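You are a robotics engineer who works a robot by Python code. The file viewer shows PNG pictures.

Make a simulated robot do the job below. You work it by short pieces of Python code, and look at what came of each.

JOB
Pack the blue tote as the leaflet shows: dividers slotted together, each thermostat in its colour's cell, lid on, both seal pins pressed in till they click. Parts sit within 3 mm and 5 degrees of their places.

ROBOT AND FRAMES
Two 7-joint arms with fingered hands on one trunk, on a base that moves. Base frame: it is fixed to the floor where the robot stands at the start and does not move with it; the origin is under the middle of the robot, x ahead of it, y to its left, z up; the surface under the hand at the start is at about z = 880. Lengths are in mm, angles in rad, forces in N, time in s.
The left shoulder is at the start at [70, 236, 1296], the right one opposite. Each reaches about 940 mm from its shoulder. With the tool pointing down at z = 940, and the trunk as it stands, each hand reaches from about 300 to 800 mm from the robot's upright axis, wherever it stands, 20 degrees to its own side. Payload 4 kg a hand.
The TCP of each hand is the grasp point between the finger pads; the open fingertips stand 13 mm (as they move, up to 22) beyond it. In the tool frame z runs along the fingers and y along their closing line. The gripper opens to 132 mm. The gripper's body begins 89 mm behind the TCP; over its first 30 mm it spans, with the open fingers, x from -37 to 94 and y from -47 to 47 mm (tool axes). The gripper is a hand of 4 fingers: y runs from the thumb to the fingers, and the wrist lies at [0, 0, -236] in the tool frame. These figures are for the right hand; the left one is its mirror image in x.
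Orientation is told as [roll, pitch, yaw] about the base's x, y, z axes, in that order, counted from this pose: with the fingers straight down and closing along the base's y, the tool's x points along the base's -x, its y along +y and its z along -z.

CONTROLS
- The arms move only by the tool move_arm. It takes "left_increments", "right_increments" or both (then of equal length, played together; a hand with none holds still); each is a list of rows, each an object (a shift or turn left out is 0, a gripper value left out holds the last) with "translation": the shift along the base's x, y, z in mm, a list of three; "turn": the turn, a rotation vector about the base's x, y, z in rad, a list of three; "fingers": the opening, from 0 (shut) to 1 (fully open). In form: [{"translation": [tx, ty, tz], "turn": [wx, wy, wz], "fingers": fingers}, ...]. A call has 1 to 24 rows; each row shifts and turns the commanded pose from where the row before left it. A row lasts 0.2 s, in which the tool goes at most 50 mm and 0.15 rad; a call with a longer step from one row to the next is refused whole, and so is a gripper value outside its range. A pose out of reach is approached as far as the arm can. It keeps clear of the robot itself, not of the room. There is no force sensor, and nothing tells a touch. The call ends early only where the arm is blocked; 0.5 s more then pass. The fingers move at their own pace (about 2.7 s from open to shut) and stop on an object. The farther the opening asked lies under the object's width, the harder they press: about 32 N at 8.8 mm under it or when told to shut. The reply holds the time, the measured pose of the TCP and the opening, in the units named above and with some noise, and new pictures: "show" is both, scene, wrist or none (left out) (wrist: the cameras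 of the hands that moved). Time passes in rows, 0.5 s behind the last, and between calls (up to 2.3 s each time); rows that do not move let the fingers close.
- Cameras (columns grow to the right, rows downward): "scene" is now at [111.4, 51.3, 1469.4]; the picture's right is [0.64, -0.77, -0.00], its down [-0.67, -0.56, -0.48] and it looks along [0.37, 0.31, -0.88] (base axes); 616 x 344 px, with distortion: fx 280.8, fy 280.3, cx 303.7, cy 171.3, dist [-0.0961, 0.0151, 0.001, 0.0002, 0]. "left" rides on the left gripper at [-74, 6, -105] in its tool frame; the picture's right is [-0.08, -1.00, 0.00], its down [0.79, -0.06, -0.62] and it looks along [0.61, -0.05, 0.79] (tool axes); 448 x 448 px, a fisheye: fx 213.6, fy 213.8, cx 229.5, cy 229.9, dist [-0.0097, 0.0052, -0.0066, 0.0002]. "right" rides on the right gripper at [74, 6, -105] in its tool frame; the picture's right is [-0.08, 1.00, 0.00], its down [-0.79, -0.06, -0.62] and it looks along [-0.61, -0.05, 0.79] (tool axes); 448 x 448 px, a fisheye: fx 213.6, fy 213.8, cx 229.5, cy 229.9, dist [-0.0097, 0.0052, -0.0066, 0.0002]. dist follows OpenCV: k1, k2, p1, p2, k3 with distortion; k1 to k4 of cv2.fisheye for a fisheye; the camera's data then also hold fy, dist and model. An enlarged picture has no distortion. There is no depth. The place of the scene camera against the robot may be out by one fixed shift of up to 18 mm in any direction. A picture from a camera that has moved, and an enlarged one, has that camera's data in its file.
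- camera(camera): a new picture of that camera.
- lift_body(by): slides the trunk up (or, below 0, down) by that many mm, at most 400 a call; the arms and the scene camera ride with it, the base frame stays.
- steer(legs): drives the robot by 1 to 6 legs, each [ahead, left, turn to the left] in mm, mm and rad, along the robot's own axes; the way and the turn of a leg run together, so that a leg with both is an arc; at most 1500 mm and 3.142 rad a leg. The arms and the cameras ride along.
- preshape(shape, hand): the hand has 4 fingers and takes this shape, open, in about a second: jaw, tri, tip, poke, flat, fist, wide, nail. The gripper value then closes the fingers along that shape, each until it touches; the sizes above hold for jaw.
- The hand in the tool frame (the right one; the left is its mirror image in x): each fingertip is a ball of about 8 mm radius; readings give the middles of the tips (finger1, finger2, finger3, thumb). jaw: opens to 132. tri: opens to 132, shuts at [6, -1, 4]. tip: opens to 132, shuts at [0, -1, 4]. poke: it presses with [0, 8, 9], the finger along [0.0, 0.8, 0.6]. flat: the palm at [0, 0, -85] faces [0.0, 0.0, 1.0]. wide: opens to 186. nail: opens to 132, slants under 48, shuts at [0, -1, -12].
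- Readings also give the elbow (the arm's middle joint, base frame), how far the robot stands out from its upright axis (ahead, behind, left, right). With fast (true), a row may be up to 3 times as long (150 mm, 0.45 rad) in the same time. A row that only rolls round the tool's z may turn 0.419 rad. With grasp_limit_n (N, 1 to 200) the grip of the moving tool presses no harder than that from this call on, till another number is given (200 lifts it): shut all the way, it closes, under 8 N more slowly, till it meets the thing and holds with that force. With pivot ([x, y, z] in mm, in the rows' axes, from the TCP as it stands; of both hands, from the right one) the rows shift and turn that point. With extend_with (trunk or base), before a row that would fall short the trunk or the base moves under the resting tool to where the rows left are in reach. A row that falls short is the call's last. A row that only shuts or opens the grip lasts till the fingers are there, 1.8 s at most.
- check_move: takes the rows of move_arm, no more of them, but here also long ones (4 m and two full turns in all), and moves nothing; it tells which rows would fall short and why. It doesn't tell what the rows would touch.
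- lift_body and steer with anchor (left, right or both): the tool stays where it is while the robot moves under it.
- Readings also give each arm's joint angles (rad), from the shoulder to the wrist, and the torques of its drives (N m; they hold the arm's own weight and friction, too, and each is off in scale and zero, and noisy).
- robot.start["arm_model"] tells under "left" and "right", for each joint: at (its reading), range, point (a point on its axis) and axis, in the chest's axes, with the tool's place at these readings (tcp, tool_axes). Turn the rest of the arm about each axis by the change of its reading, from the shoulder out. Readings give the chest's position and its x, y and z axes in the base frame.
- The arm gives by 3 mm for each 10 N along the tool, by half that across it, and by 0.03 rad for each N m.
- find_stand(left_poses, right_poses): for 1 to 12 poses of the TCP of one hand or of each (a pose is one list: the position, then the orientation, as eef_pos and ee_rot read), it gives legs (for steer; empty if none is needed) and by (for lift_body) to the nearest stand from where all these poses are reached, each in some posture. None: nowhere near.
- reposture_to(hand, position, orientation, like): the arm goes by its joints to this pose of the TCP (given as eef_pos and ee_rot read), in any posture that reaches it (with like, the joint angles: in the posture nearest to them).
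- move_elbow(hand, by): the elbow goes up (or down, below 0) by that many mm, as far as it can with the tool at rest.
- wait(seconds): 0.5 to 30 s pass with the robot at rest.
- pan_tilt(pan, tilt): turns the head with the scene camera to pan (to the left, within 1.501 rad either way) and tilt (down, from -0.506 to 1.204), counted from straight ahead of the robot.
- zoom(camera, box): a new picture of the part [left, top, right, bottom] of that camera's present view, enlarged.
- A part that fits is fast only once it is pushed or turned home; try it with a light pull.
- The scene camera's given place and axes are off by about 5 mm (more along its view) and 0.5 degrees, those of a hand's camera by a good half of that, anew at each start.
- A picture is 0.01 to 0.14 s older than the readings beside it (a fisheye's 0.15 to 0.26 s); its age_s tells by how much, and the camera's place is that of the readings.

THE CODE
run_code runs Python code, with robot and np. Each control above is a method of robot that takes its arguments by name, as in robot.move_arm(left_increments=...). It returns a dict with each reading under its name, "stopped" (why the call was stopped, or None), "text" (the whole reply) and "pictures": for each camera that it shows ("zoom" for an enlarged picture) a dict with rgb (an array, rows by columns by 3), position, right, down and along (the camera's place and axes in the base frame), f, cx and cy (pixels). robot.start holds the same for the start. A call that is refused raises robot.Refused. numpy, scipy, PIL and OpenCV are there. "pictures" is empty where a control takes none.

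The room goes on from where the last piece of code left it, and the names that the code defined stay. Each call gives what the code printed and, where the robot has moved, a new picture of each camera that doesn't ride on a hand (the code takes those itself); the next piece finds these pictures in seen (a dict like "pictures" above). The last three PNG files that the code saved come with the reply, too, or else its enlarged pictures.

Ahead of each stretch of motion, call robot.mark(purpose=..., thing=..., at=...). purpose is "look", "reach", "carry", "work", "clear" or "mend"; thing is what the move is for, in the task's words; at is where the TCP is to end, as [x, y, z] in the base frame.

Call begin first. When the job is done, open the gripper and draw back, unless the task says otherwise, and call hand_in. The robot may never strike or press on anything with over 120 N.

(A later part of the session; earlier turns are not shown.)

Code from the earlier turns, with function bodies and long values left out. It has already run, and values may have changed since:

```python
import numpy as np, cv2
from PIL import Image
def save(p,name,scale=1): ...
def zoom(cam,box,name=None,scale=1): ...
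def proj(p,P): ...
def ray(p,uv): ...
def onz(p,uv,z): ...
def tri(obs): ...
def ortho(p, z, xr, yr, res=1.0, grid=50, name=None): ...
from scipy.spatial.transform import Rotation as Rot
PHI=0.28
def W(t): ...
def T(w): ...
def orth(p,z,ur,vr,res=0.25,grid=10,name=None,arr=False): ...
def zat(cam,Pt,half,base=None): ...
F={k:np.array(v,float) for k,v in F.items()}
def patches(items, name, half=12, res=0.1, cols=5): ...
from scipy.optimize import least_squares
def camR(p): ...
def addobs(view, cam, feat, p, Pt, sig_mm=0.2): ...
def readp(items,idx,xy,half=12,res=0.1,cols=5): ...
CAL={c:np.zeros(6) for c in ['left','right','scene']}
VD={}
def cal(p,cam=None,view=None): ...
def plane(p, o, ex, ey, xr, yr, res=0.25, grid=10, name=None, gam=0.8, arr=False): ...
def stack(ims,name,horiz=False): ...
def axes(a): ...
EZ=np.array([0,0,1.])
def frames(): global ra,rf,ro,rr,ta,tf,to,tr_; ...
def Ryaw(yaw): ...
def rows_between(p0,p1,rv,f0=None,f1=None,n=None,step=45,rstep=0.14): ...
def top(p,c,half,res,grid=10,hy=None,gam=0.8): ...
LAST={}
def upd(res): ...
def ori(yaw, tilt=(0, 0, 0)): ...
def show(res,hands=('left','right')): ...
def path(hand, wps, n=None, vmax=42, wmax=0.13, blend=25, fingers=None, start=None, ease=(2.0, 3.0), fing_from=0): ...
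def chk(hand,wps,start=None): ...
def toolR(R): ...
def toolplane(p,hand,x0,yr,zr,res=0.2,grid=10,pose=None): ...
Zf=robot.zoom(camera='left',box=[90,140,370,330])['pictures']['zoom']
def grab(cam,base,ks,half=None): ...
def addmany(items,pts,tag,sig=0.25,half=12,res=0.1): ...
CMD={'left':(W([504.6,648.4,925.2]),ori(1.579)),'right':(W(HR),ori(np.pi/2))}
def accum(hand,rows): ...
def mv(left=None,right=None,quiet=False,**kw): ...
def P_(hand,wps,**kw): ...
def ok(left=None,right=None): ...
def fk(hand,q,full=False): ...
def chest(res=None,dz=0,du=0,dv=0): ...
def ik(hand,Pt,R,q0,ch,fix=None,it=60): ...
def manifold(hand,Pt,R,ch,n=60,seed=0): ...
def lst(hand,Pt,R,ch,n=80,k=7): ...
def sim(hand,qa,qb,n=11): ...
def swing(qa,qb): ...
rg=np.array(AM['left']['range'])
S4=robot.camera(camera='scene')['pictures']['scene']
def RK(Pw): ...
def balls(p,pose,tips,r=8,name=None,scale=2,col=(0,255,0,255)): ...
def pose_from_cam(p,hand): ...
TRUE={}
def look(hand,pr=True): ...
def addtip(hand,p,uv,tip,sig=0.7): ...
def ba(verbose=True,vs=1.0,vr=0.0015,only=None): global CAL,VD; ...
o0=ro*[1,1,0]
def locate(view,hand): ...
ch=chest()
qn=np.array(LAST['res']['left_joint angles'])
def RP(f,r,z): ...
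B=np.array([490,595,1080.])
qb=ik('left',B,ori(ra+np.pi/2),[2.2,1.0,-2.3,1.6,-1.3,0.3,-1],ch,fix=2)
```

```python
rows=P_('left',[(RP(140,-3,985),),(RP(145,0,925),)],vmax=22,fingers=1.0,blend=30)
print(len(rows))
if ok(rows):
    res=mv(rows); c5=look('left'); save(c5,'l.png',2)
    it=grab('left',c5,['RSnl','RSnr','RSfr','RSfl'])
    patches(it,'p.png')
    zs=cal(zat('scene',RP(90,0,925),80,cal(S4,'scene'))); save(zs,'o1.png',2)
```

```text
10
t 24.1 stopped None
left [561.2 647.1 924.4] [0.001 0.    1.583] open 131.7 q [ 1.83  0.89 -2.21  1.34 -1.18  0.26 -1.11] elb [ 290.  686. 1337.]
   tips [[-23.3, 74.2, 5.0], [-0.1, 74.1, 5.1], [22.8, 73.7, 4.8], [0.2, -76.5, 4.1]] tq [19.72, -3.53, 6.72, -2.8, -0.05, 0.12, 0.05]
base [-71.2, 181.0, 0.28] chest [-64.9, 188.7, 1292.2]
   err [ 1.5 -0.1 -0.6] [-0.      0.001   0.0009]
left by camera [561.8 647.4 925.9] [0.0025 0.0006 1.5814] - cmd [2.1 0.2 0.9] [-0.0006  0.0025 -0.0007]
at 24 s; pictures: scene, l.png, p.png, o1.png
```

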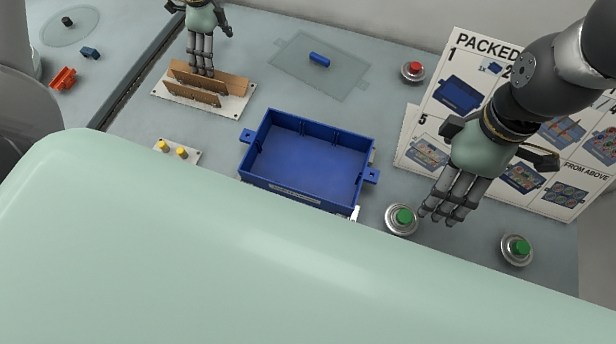

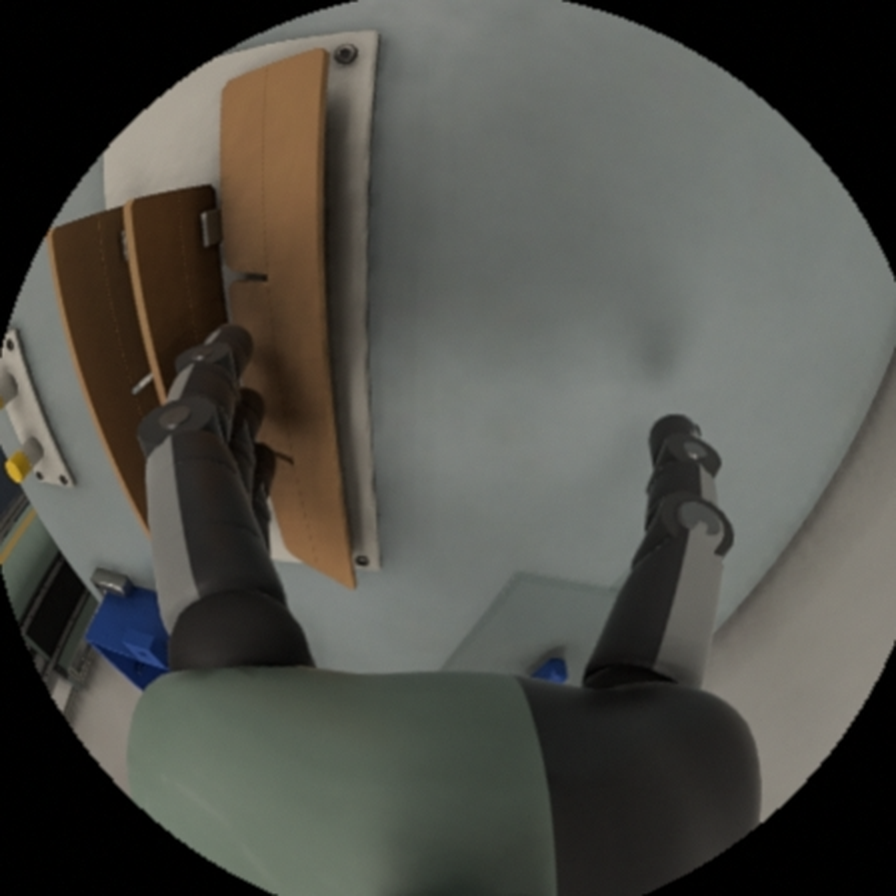

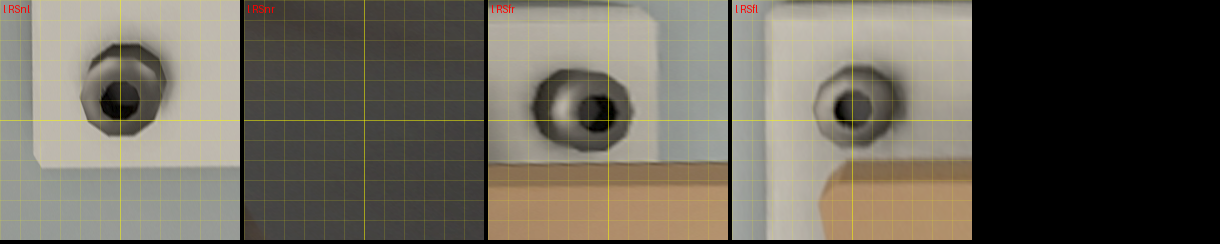

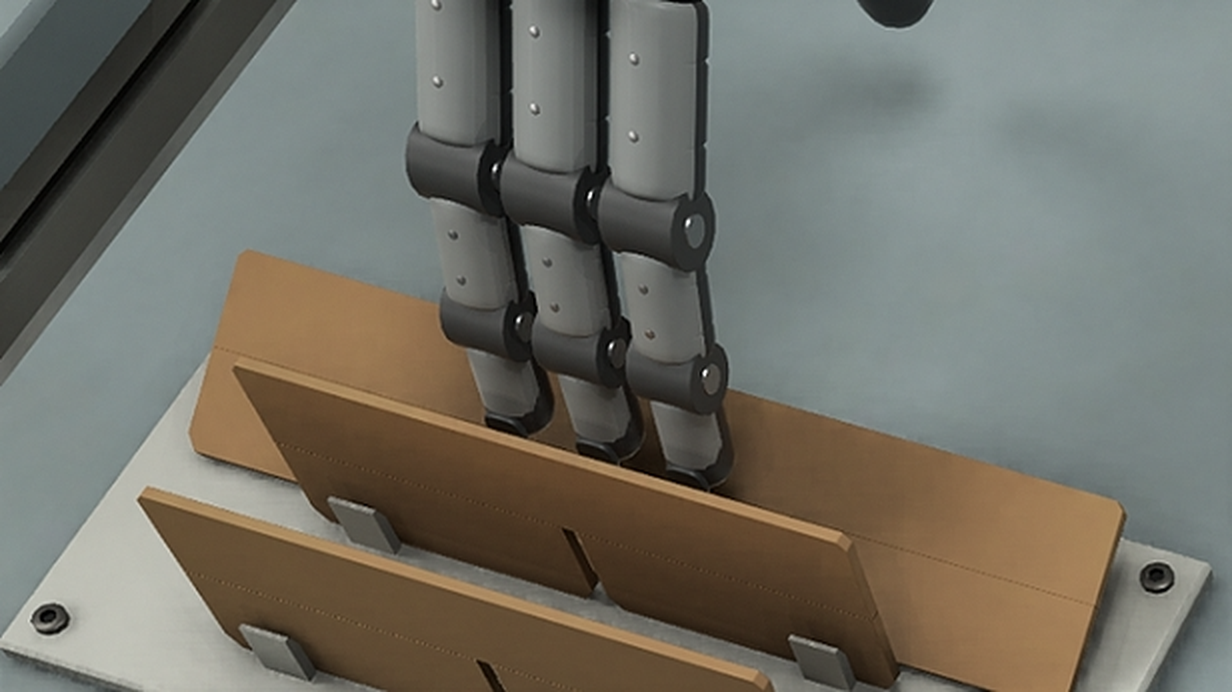

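```python
def pnp(items,pts,tag=None,half=12,res=0.1,sig=0.25,vs=1.2,vr=0.003):
    # locate the present view by fixed marks; returns view name and sets TRUE
    p=items[0][1]; cam=p['cam']; R0_,p0=p['raw']; ob=[]
    for i,xy in enumerate(pts):
        if xy is None: continue
        q=items[i][1]; d=W(readp(items,i,xy,half,res))-q['position']; n=np.linalg.norm(d)
        ob.append((W(F[items[i][0].split()[-1]]),camR(q).T@d/n,sig/n))
    RC=Rot.from_rotvec(CAL[cam][3:]/1000).as_matrix()
    def f(x):
        R=Rot.from_rotvec(x[3:]/1000).as_matrix()@R0_@RC; c_=p0+R0_@CAL[cam][:3]+x[:3]; r=[x/np.array([vs]*3+[vr*1000]*3)]
        for P,d,sg in ob:
            q=R.T@(P-c_); r.append((q/np.linalg.norm(q)-d)/sg)
        return np.concatenate(r)
    s=least_squares(f,np.zeros(6)); VD['now'+cam]=s.x
    print('view delta',T(s.x[:3]).round(1),T(s.x[3:]).round(1),'res',(np.linalg.norm(s.fun[6:].reshape(-1,3),axis=1)*sig).round(2))
    if cam!='scene':
        TRUE[cam]=pose_from_cam({'raw':(Rot.from_rotvec(s.x[3:]/1000).as_matrix()@R0_,p0+s.x[:3])},cam)
        print(cam,'located',T(TRUE[cam][0]).round(1),(Rot.from_euler('z',-PHI)*TRUE[cam][1]).as_euler('xyz').round(4),'- cmd',T(TRUE[cam][0]-CMD[cam][0]).round(1),T((TRUE[cam][1]*CMD[cam][1].inv()).as_rotvec()).round(4))
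    return 'now'+cam
pnp(it,[(120,100),None,(597,113),(854,109)])
M=toolR(TRUE['left'][1])
for t in res['left_fingertips']: print(RK(TRUE['left'][0]+M@np.array(t)))
```

```text
view delta [-0.6 -0.2  0.8] [0.6 1.4 1.5] res [0.1  0.02 0.05]
left located [561.1 647.3 926.7] [ 0.004  -0.0001  1.5829] - cmd [1.4 0.1 1.7] [0.     0.004  0.0008]
[ 72.2 -23.4 922. ]
[ 72.3  -0.2 921.9]
[ 72.7  22.7 922.2]
[222.9   0.  922.3]
at 24 s; pictures: none, as the robot has not moved
```

```python
def fz_rows(pts,start):
    rows=[]; p=np.array(start,float)
    for q in pts:
        q=np.array(q,float); d=q-p; rows.append({'translation':W(rf*d[0]+EZ*d[1]).tolist()}); p=q
    return rows
pts=[(72,915),(71.5,909),(71.5,905),(72,902),(74,902.8),(77,904.2),(80.1,905.7),(82.7,906.8),(85.3,907.4),(88,907.5),(90,907.5)]
robot.mark(purpose='mend',thing='long divider: drag it over its clips',at=W(RP(175,0,911)).tolist())
res=mv(fz_rows(pts,(72.3,922))); c6=look('left'); save(c6,'l.png',2)
zs=cal(zat('scene',RP(90,0,905),90,cal(S4,'scene'))); save(zs,'o1.png',2)
```

```text
t 26.8 stopped None
left [576.2 647.1 913.2] [0.018 0.    1.584] open 131.2 q [ 1.78  0.82 -2.22  1.21 -1.16  0.3  -1.15] elb [ 310.  671. 1328.]
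   tips [[-23.5, 73.3, 5.5], [0.0, 73.2, 4.7], [23.4, 72.9, 5.4], [0.2, -76.5, 4.1]] tq [18.46, -4.15, 5.8, -3.24, 0.9, -0.21, 0.04]
base [-71.2, 181.0, 0.28] chest [-66.2, 187.7, 1291.5]
   err [-1.3 -0.3  2.7] [-0.0002  0.018   0.0019]
left by camera [578.4 647.5 914.3] [0.0175 0.001  1.5823] - cmd [1.  0.2 3.8] [-0.0012  0.0174  0.0002]
at 27 s; pictures: scene, l.png, o1.png
```

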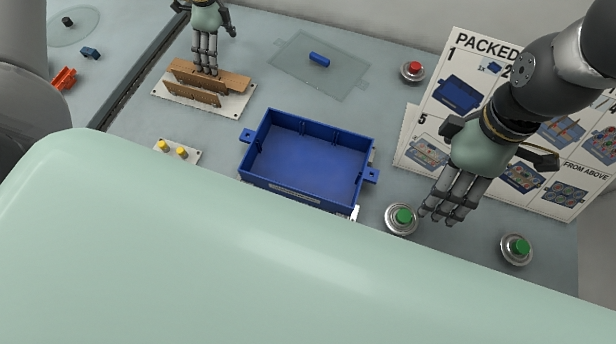

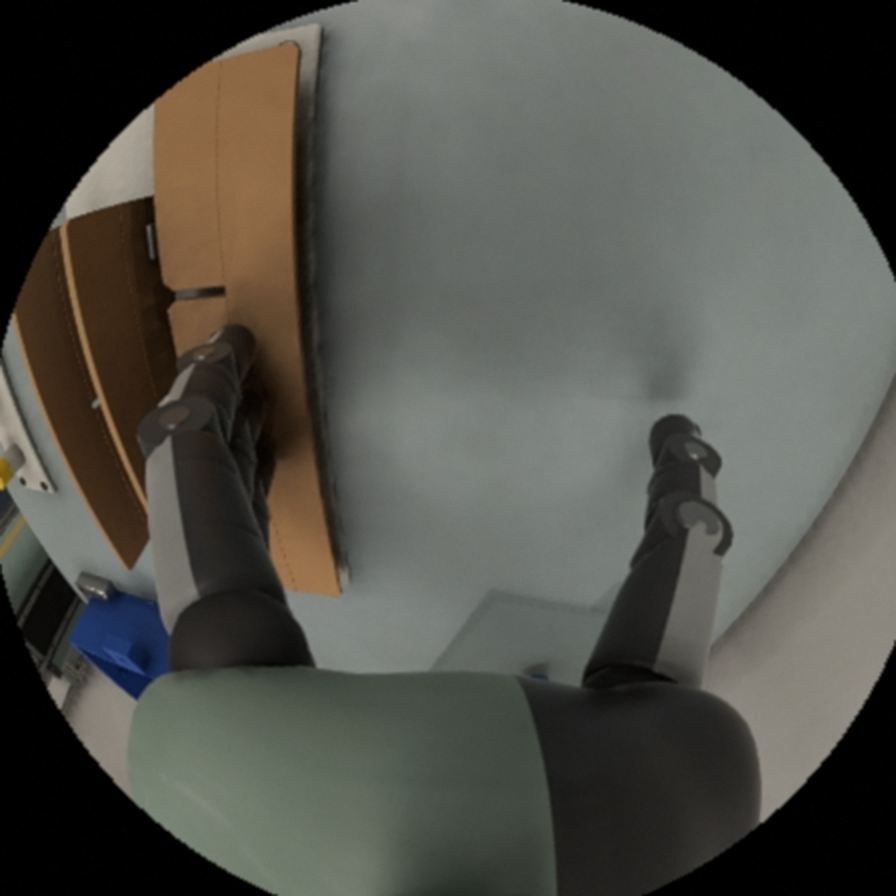

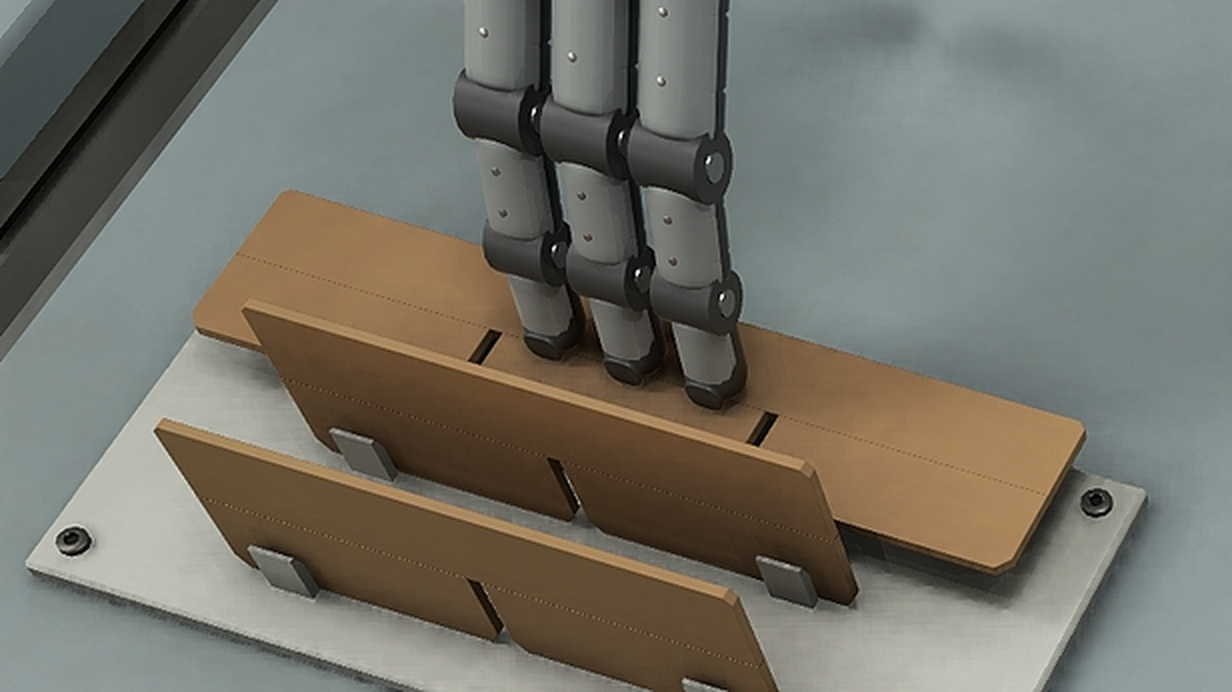

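```python
zl=cal(zat('left',RP(85,-70,902),50,c6)); zl2=cal(zat('left',RP(95,100,902),40,c6))
stack([plane(zs,o0+[0,0,902],rr,rf,(-125,125),(50,125),0.2,5),plane(zl,o0+[0,0,902],rr,rf,(-125,125),(50,125),0.2,5)],'o1.png')
M=toolR(TRUE['left'][1])
for t in res['left_fingertips']: print(RK(TRUE['left'][0]+M@np.array(t)))
```

```text
[ 90.3 -23.6 910. ]
[ 90.4  -0.1 910.9]
[ 90.7  23.3 910.2]
[240.1   0.  908.9]
at 27 s; pictures: o1.png
```

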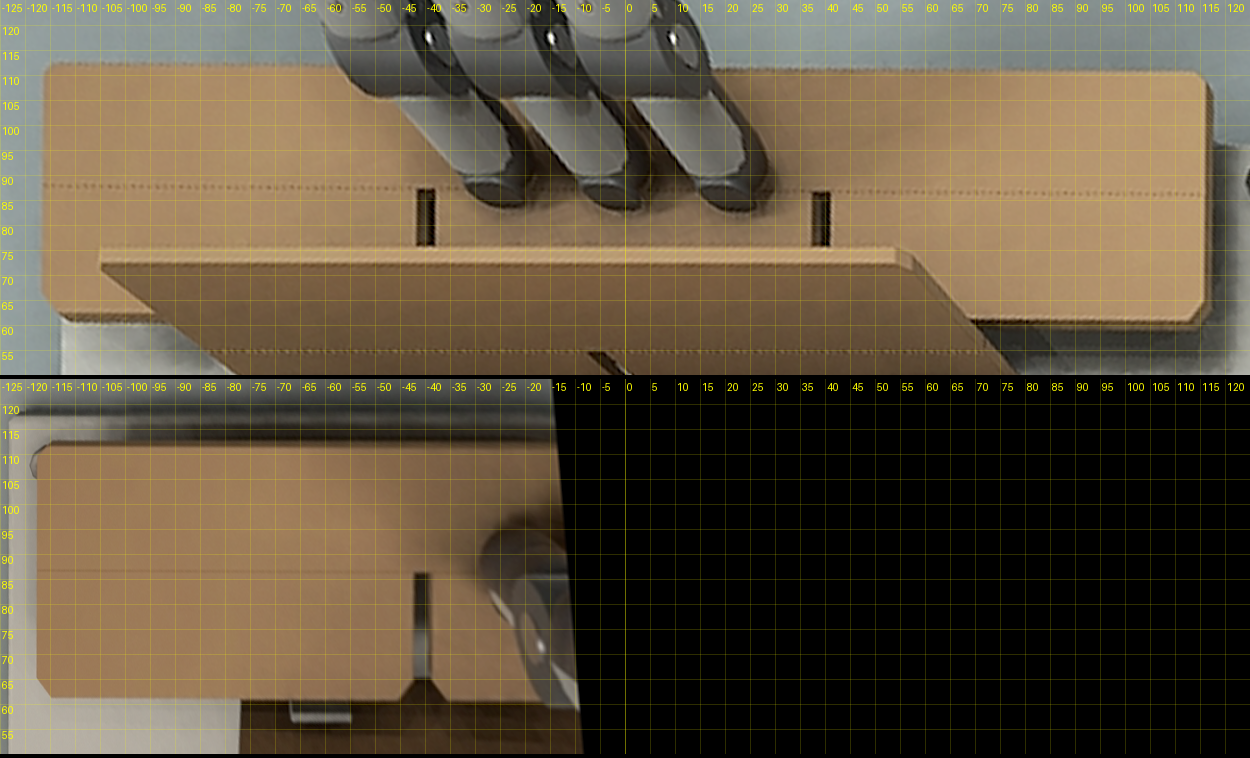

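```python
res=mv(fz_rows([(92,907.8),(94,908)],(90,907.5))); c6=look('left')
zs=cal(zat('scene',RP(90,0,905),90,cal(S4,'scene')))
zl=cal(zat('left',RP(85,-70,902),50,c6))
stack([plane(zs,o0+[0,0,902],rr,rf,(-125,125),(50,125),0.2,5),plane(zl,o0+[0,0,902],rr,rf,(-125,125),(50,125),0.2,5)],'o1.png')
def tipsRK(res,hand='left'):
    M=toolR(TRUE[hand][1])
    print([RK(TRUE[hand][0]+M@np.array(t)).tolist() for t in res[hand+'_fingertips']])
tipsRK(res)
```

```text
t 27.7 stopped None
left [580.  647.2 914. ] [0.013 0.    1.581] open 131.8 q [ 1.77  0.81 -2.22  1.2  -1.16  0.31 -1.15] elb [ 312.  665. 1326.]
   tips [[-23.0, 72.9, 6.1], [0.0, 73.2, 4.7], [23.4, 72.9, 5.4], [0.2, -76.5, 4.1]] tq [18.33, -3.39, 5.79, -2.84, 0.54, -0.11, 0.07]
base [-71.2, 181.0, 0.28] chest [-66.1, 187.9, 1291.5]
   err [-1.4 -0.2  3. ] [-0.0001  0.013  -0.0011]
left by camera [581.2 646.9 914.2] [0.0127 0.0003 1.5831] - cmd [-0.2 -0.5  3.2] [-0.0004  0.0127  0.001 ]
[[93.5, -22.4, 909.0], [93.2, 0.6, 910.4], [93.5, 24.0, 909.7], [242.9, 0.6, 909.1]]
at 28 s; pictures: scene, o1.png
```

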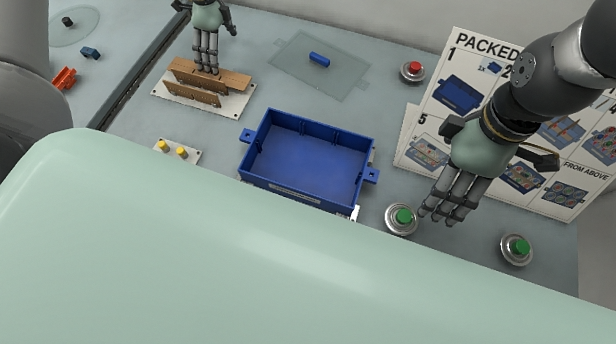

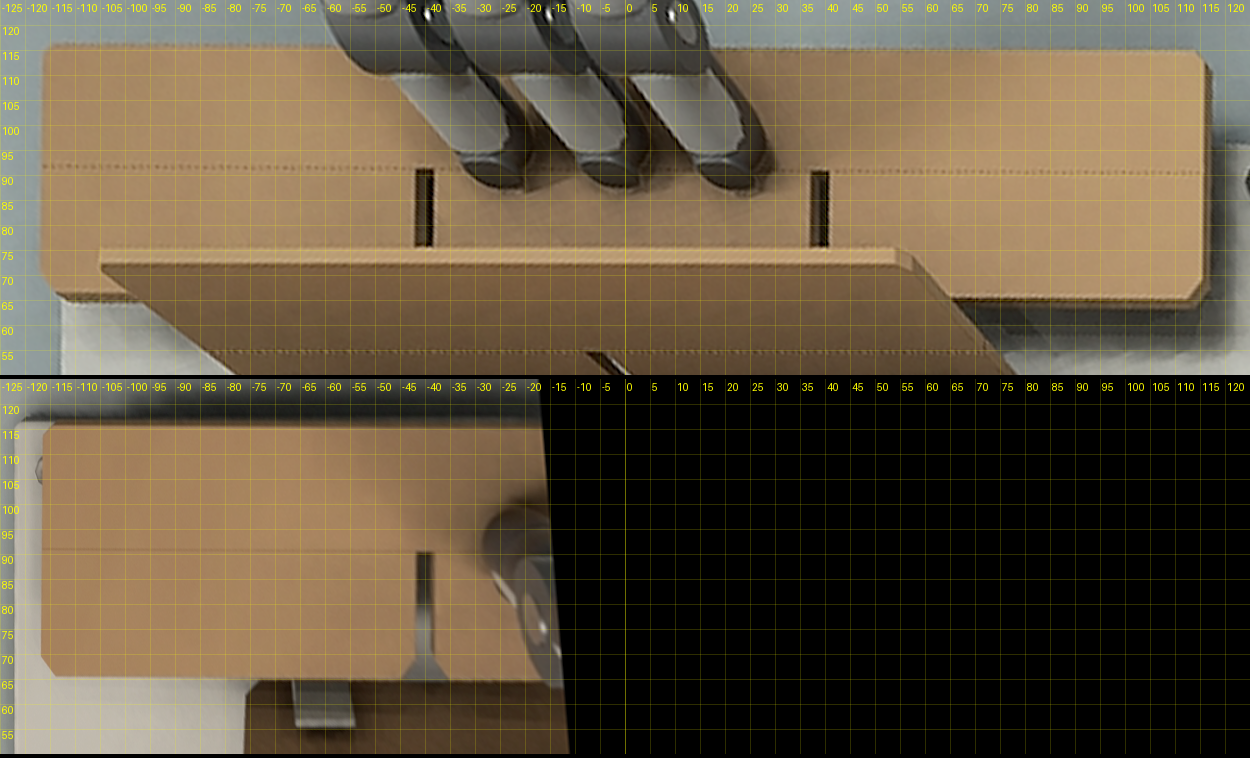

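```python
pts=[(94,911),(92,914),(87.5,914),(86,911),(86,908),(89,908),(92,908),(95,908),(98,907.5),(100.5,906.3),(103,905),(102.5,908),(100,916),(96,922)]
res=mv(fz_rows(pts,(94,908))); c7=look('left'); save(c7,'l.png',2)
zs=cal(zat('scene',RP(100,0,900),90,cal(S4,'scene'))); save(zs,'o1.png',2)
tipsRK(res)
```

```text
t 31.0 stopped None
left [583.6 646.9 927. ] [0.002 0.001 1.582] open 132.0 q [ 1.79  0.82 -2.2   1.21 -1.18  0.3  -1.16] elb [ 310.  672. 1331.]
   tips [[-22.6, 73.8, 6.3], [-0.3, 73.9, 5.5], [22.9, 74.0, 5.6], [0.2, -76.5, 4.1]] tq [19.65, -3.99, 6.42, -3.65, -0.13, 0.29, 0.02]
base [-71.2, 181.0, 0.28] chest [-64.4, 187.7, 1293.3]
   err [ 0.2 -0.5  2. ] [-0.001   0.002  -0.0001]
left by camera [586.2 648.2 925.7] [0.002  0.0005 1.5832] - cmd [2.8 0.8 0.7] [-0.0005  0.002   0.0011]
[[97.7, -23.3, 919.6], [97.6, -1.0, 920.4], [97.5, 22.2, 920.3], [248.0, -0.7, 921.5]]
at 31 s; pictures: scene, l.png, o1.png
```

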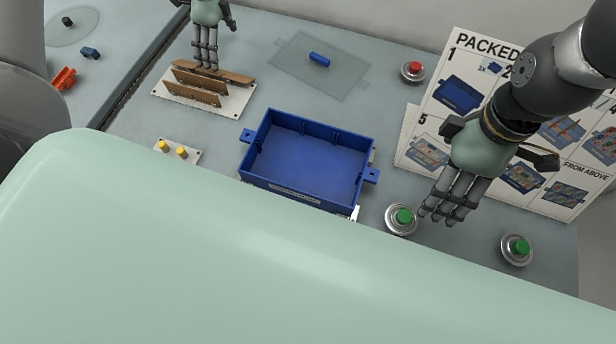

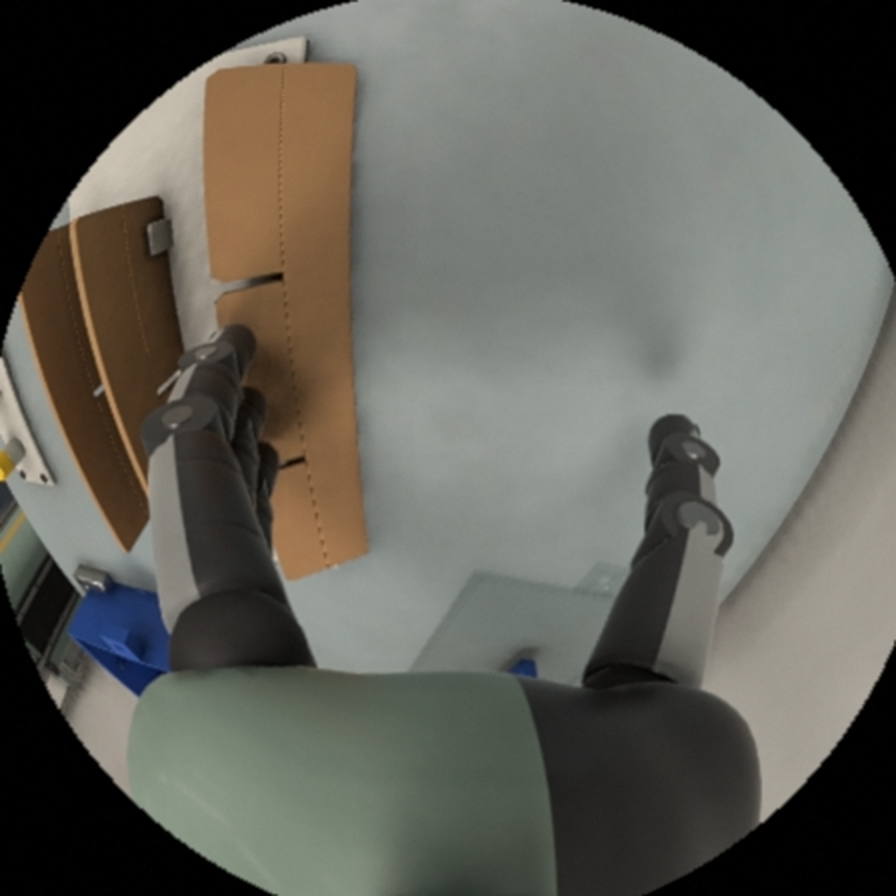

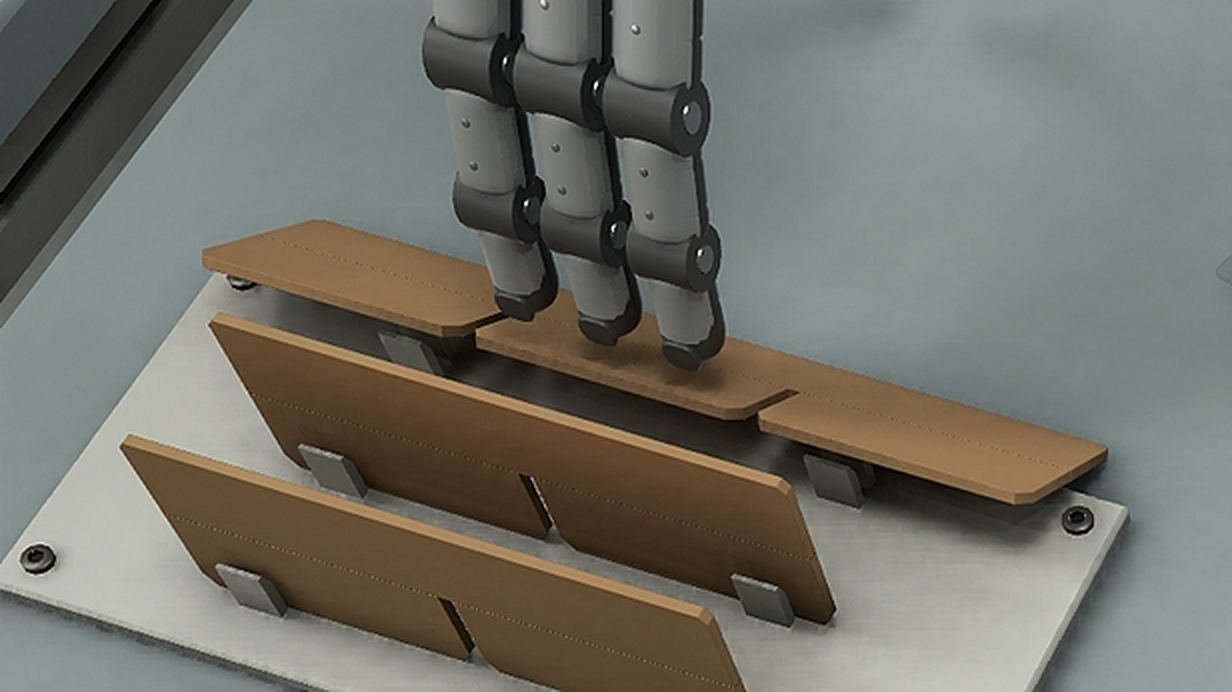

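```python
za_=cal(zat('left',RP(108,-112,895),32,c7)); zb_=cal(zat('left',RP(108,112,895),35,c7))
sa=cal(zat('scene',RP(105,-112,895),28,cal(S4,'scene'))); sb=cal(zat('scene',RP(105,112,895),28,cal(S4,'scene')))
stack([stack([Image.fromarray(za_['rgb']),Image.fromarray(zb_['rgb'])],'t.png',True),stack([Image.fromarray(sa['rgb']),Image.fromarray(sb['rgb'])],'t.png',True)],'o1.png')
```

```text
at 31 s; pictures: t.png, o1.png
```

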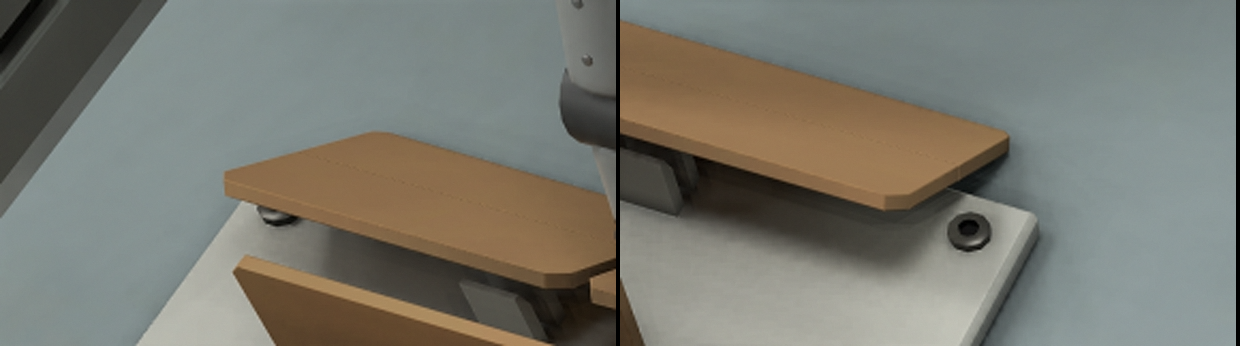

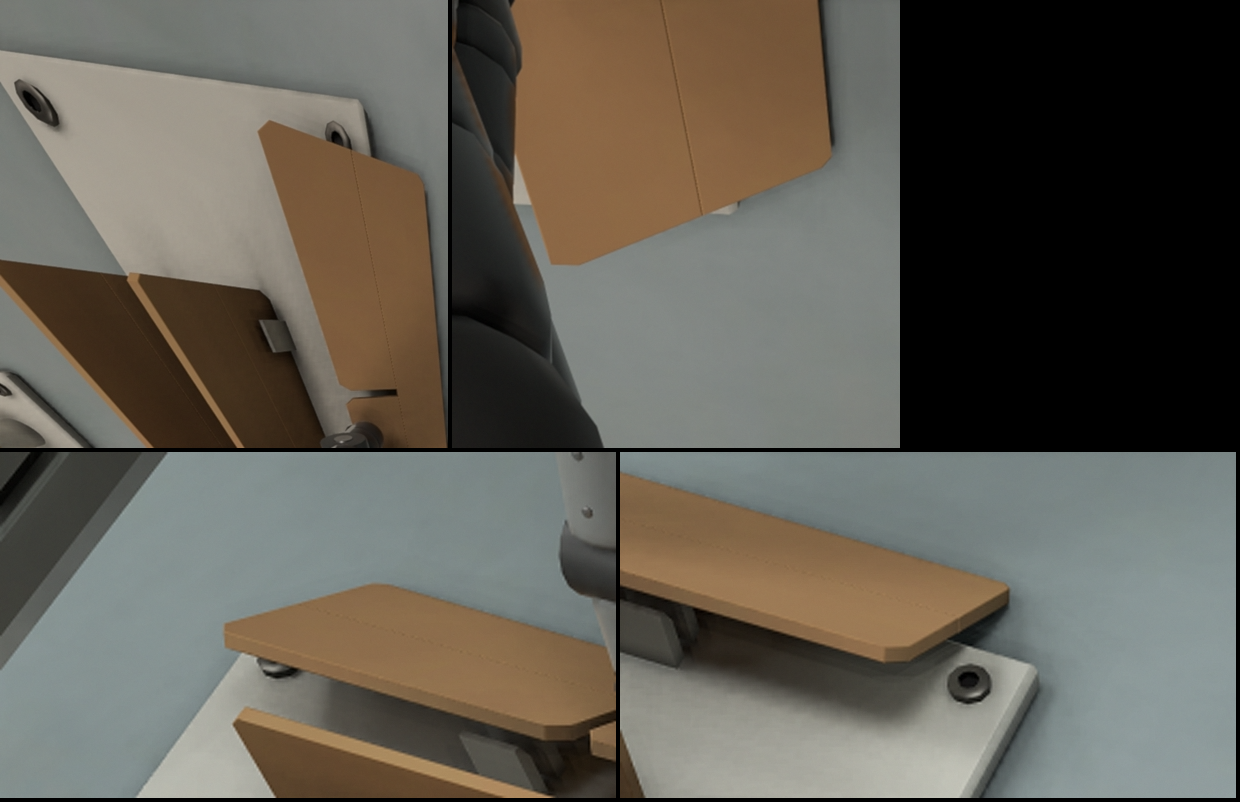

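```python
for nm,a,b in [('notched L',(sa,(225,181)),(za_,(259,132))),('bottom L',(sa,(381,131)),(za_,(424,186))),('notched R',(sb,(884-620,196)),(zb_,(551-452,263))),('bottom R',(sb,(1003-620,129)),(zb_,(832-452,155))),('mid R',(sb,(957-620,165)),(zb_,(702-452,214)))]:
    X,e=tri([a,b]); print(nm,RK(X),e)
for nm,a,b in [('RSnl',None,(za_,(33,102))),('RSfl',None,(za_,(337,135)))]: print(nm,T(onz(b[0],b[1],886.6)).round(1),F[nm].round(1))
print('RSfr scene',T(onz(sb,(969-620,228),886.6)).round(1),F['RSfr'].round(1))
print(RK(CMD['left'][0]))
print(chk('left',[(RP(145,0,925),),(RP(140,0,899),),(RP(116,0,898),),(RP(116,0,930),),(RP(116,0,1020),),([348,315,1020],),([348,315,926],)],start=CMD['left']))
```

```text
notched L [  86.9 -113.8  906.9] [0.53 0.53]
bottom L [ 128.8 -115.1  880.7] [0.31 0.31]
notched R [ 86.3 113.6 907.3] [0.11 0.11]
bottom R [129.1 114.2 880.6] [0.1 0.1]
mid R [107.9 116.3 893.8] [0.17 0.17]
RSnl [413.7 766.5 886.6] [413.4 765.7 886.6]
RSfl [514.5 768.9 886.6] [513.7 766.8 886.6]
RSfr scene [516.1 525.9 886.6] [516.4 526.3 886.6]
[168.7  -0.  925. ]
every row is in reach
at 31 s; pictures: scene
```

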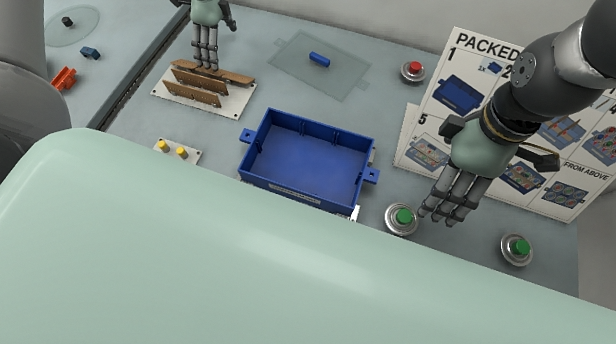

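```python
def tool_of(p,hand): return pose_from_cam(p,hand)
Zo=robot.zoom(camera='left',box=[65,150,135,240])['pictures']['zoom']; Zo['cam']='left'
Zo2=robot.zoom(camera='left',box=[315,200,375,285])['pictures']['zoom']; Zo2['cam']='left'
a=toolplane(cal(Zf),'left',-33,(0,100),(-20,70),pose=tool_of(Zf,'left')); b=toolplane(cal(Zf),'left',-11,(-100,0),(-20,70),pose=tool_of(Zf,'left'))
c_=toolplane(cal(Zo),'left',-33,(0,100),(-20,70),pose=tool_of(Zo,'left')); d_=toolplane(cal(Zo2),'left',-11,(-100,0),(-20,70),pose=tool_of(Zo2,'left'))
stack([stack([b,a],'o1.png',True),stack([d_,c_],'o1.png',True)],'o1.png')
zh=cal(zat('scene',RP(100,0,945),45,cal(S4,'scene')))
pos,R=TRUE['left']; toolplane(zh,'left',33,(0,100),(-20,90),pose=(pos+W([-1.5,0,0.7]),R)).save('o2.png')
```

```text
at 31 s; pictures: o1.png, o2.png
```

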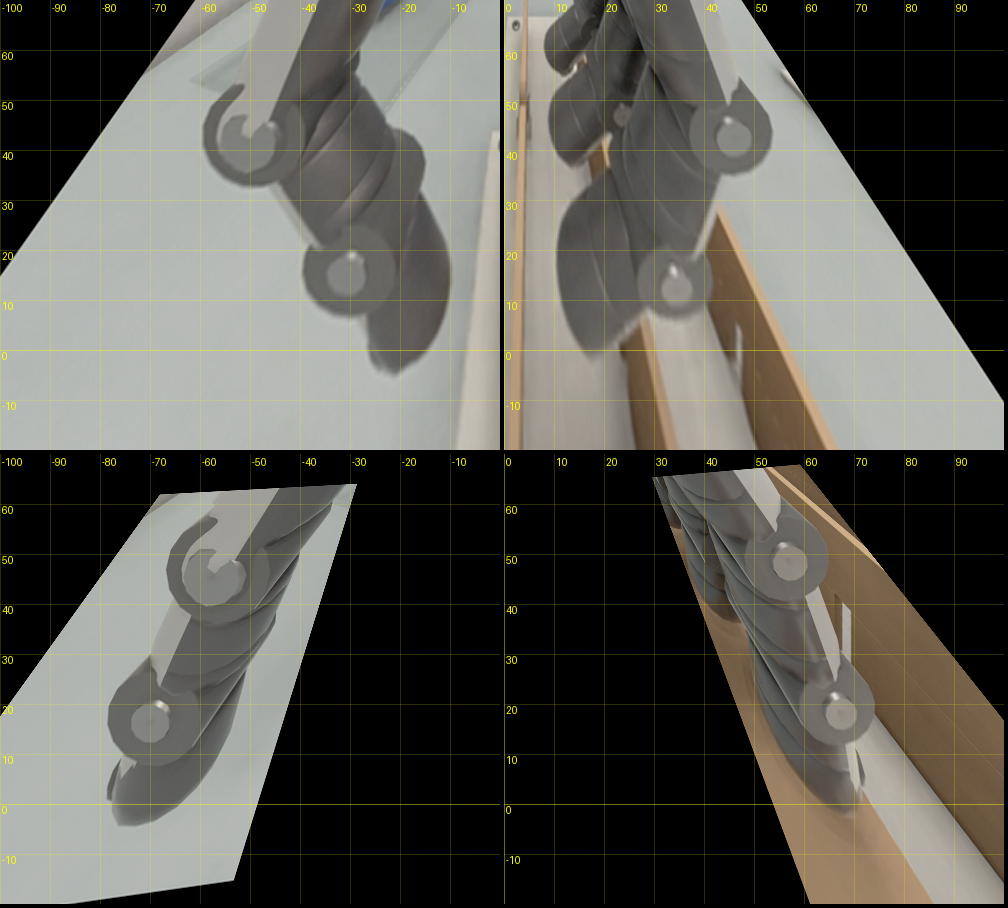

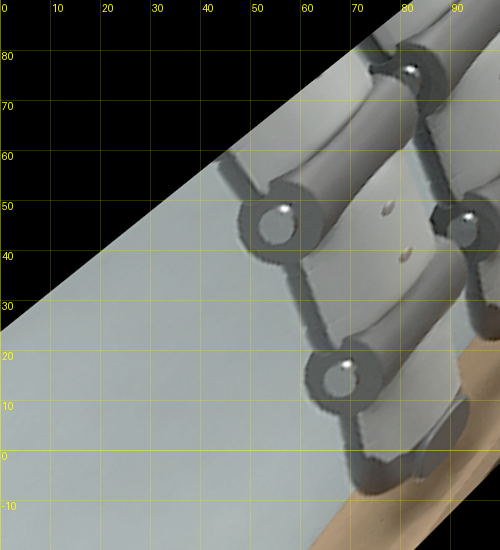

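```python
OFF=np.array([1.6,1.5])
def scoop_rows(pts):
    # pts: (ball f, ball z, opening) in true coordinates
    rows=[]; cur=RK(CMD['left'][0]); p=np.array([cur[0],cur[2]])
    for f_,z_,op in pts:
        q=np.array([f_+op/2+7.8,z_+5])-OFF; d=q-p
        rows.append({'translation':W(rf*d[0]+EZ*d[1]).tolist(),'fingers':op/132}); p=q
    return rows
rows=P_('left',[(RP(118-OFF[0],0,925),),(RP(118-OFF[0],0,900-OFF[1]),)],vmax=7.5,fingers=76/132,blend=6)
print(len(rows))
robot.mark(purpose='mend',thing='long divider: scoop it upright',at=W(RP(127,0,920)).tolist())
res=mv(rows); c8=look('left'); tipsRK(res); save(c8,'l.png',2)
zs=cal(zat('scene',RP(100,0,915),60,cal(S4,'scene'))); save(zs,'o1.png',2)
it=grab('left',c8,['RSnl','RSfl','PSfr','PSfl']); patches(it,'p.png')
```

```text
12
t 33.5 stopped None
left [530.  647.2 900. ] [0.004 0.001 1.582] open 75.4 q [ 1.78  0.97 -2.18  1.44 -1.16  0.17 -1.09] elb [ 268.  708. 1322.]
   tips [[-23.0, 45.7, 4.9], [0.1, 46.0, 5.7], [23.0, 46.4, 5.1], [0.1, -47.2, 4.7]] tq [15.76, -4.15, 6.06, -2.41, 0.32, 0.22, 0.05]
base [-71.2, 181.0, 0.28] chest [-64.9, 187.6, 1293.5]
   err [-1.1  0.4  1.5] [-0.001   0.004  -0.0001]
left by camera [530.2 647.  900. ] [0.0055 0.002  1.5806] - cmd [-0.9  0.1  1.5] [-0.002   0.0055 -0.0016]
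[[69.8, -23.2, 895.3], [69.5, -0.1, 894.6], [69.0, 22.8, 895.2], [162.7, 0.1, 895.1]]
at 34 s; pictures: scene, l.png, o1.png, p.png
```

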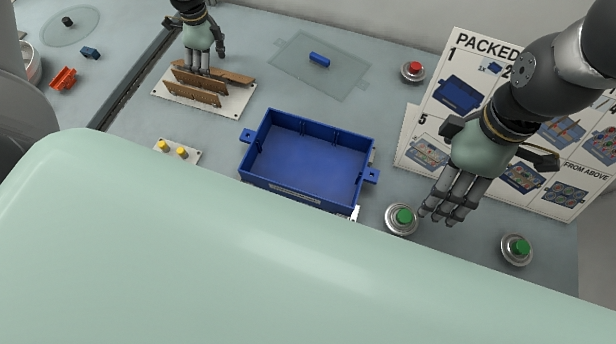

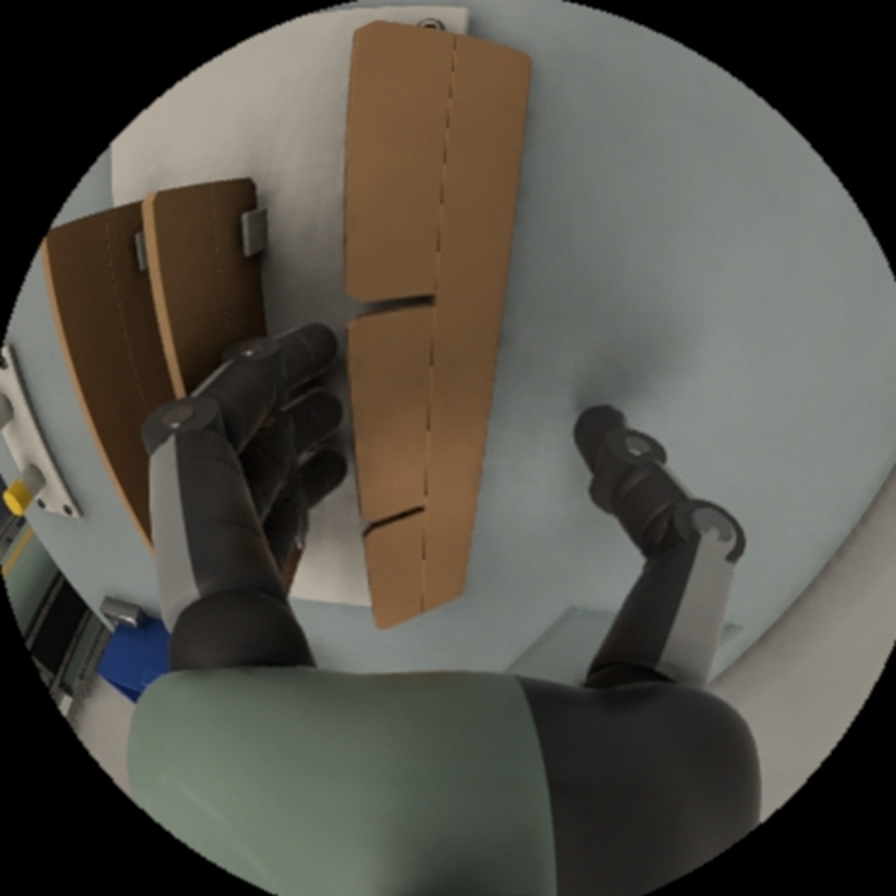

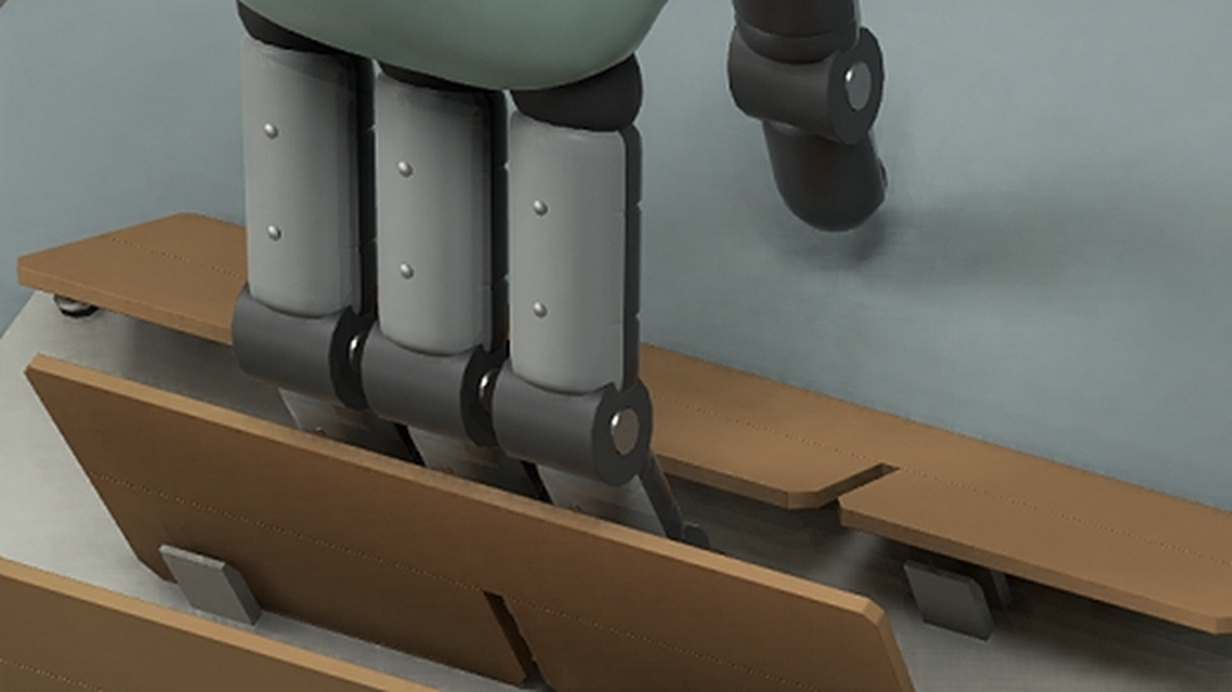

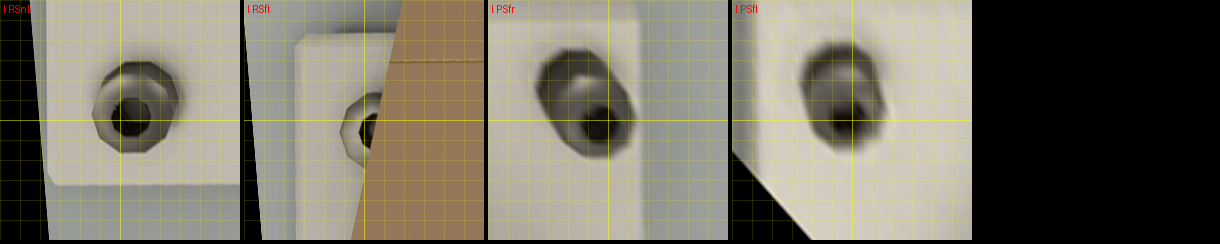

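```python
pnp(it,[(131,117),(379,131),(599,125),(848,121)]); tipsRK(res)
d=T(TRUE['left'][0]-CMD['left'][0]); OFF=np.array([max(d[0],0.5),d[2]]); print(OFF)
pts=[(74,895.5,68),(78,895.5,60),(81.5,895.5,52),(84,896,46),(87,899,40),(89.5,901.5,40),(92,904,34),(95,906.5,34),(98.5,908.5,28)]
res=mv(scoop_rows(pts)); c9=look('left'); tipsRK(res); save(c9,'l.png',2)
zs=cal(zat('scene',RP(110,0,915),90,cal(S4,'scene'))); save(zs,'o1.png',2)
```

```text
view delta [1.1 0.7 1.4] [ 2.  -1.8  3.6] res [0.2  0.12 0.03 0.18]
left located [531.8 647.8 901.3] [0.0037 0.     1.5842] - cmd [0.6 1.  2.8] [-0.0001  0.0037  0.002 ]
[[71.3, -23.9, 896.6], [71.0, -0.8, 895.8], [70.7, 22.1, 896.4], [164.2, -1.0, 896.5]]
[0.64508293 2.82749621]
t 37.2 stopped None
left [535.3 646.9 910.2] [0.002 0.001 1.582] open 30.6 q [ 1.8   0.97 -2.17  1.44 -1.18  0.18 -1.09] elb [ 272.  704. 1325.]
   tips [[-22.9, 23.2, 5.3], [-1.2, 23.2, 4.7], [22.9, 23.1, 4.8], [-0.5, -23.3, 3.1]] tq [18.82, -3.76, 7.14, -2.91, -0.18, 0.29, 0.03]
base [-71.2, 181.0, 0.28] chest [-64.5, 187.8, 1293.4]
   err [ 0.9 -0.  -0.5] [-0.001   0.002  -0.0001]
left by camera [535.  647.9 910.8] [0.0009 0.0004 1.5805] - cmd [0.6 1.  0.2] [-0.0004  0.0009 -0.0016]
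[[97.1, -23.9, 905.5], [97.0, -2.2, 906.1], [97.1, 21.9, 906.1], [143.5, -1.4, 907.7]]
at 37 s; pictures: scene, l.png, o1.png
```

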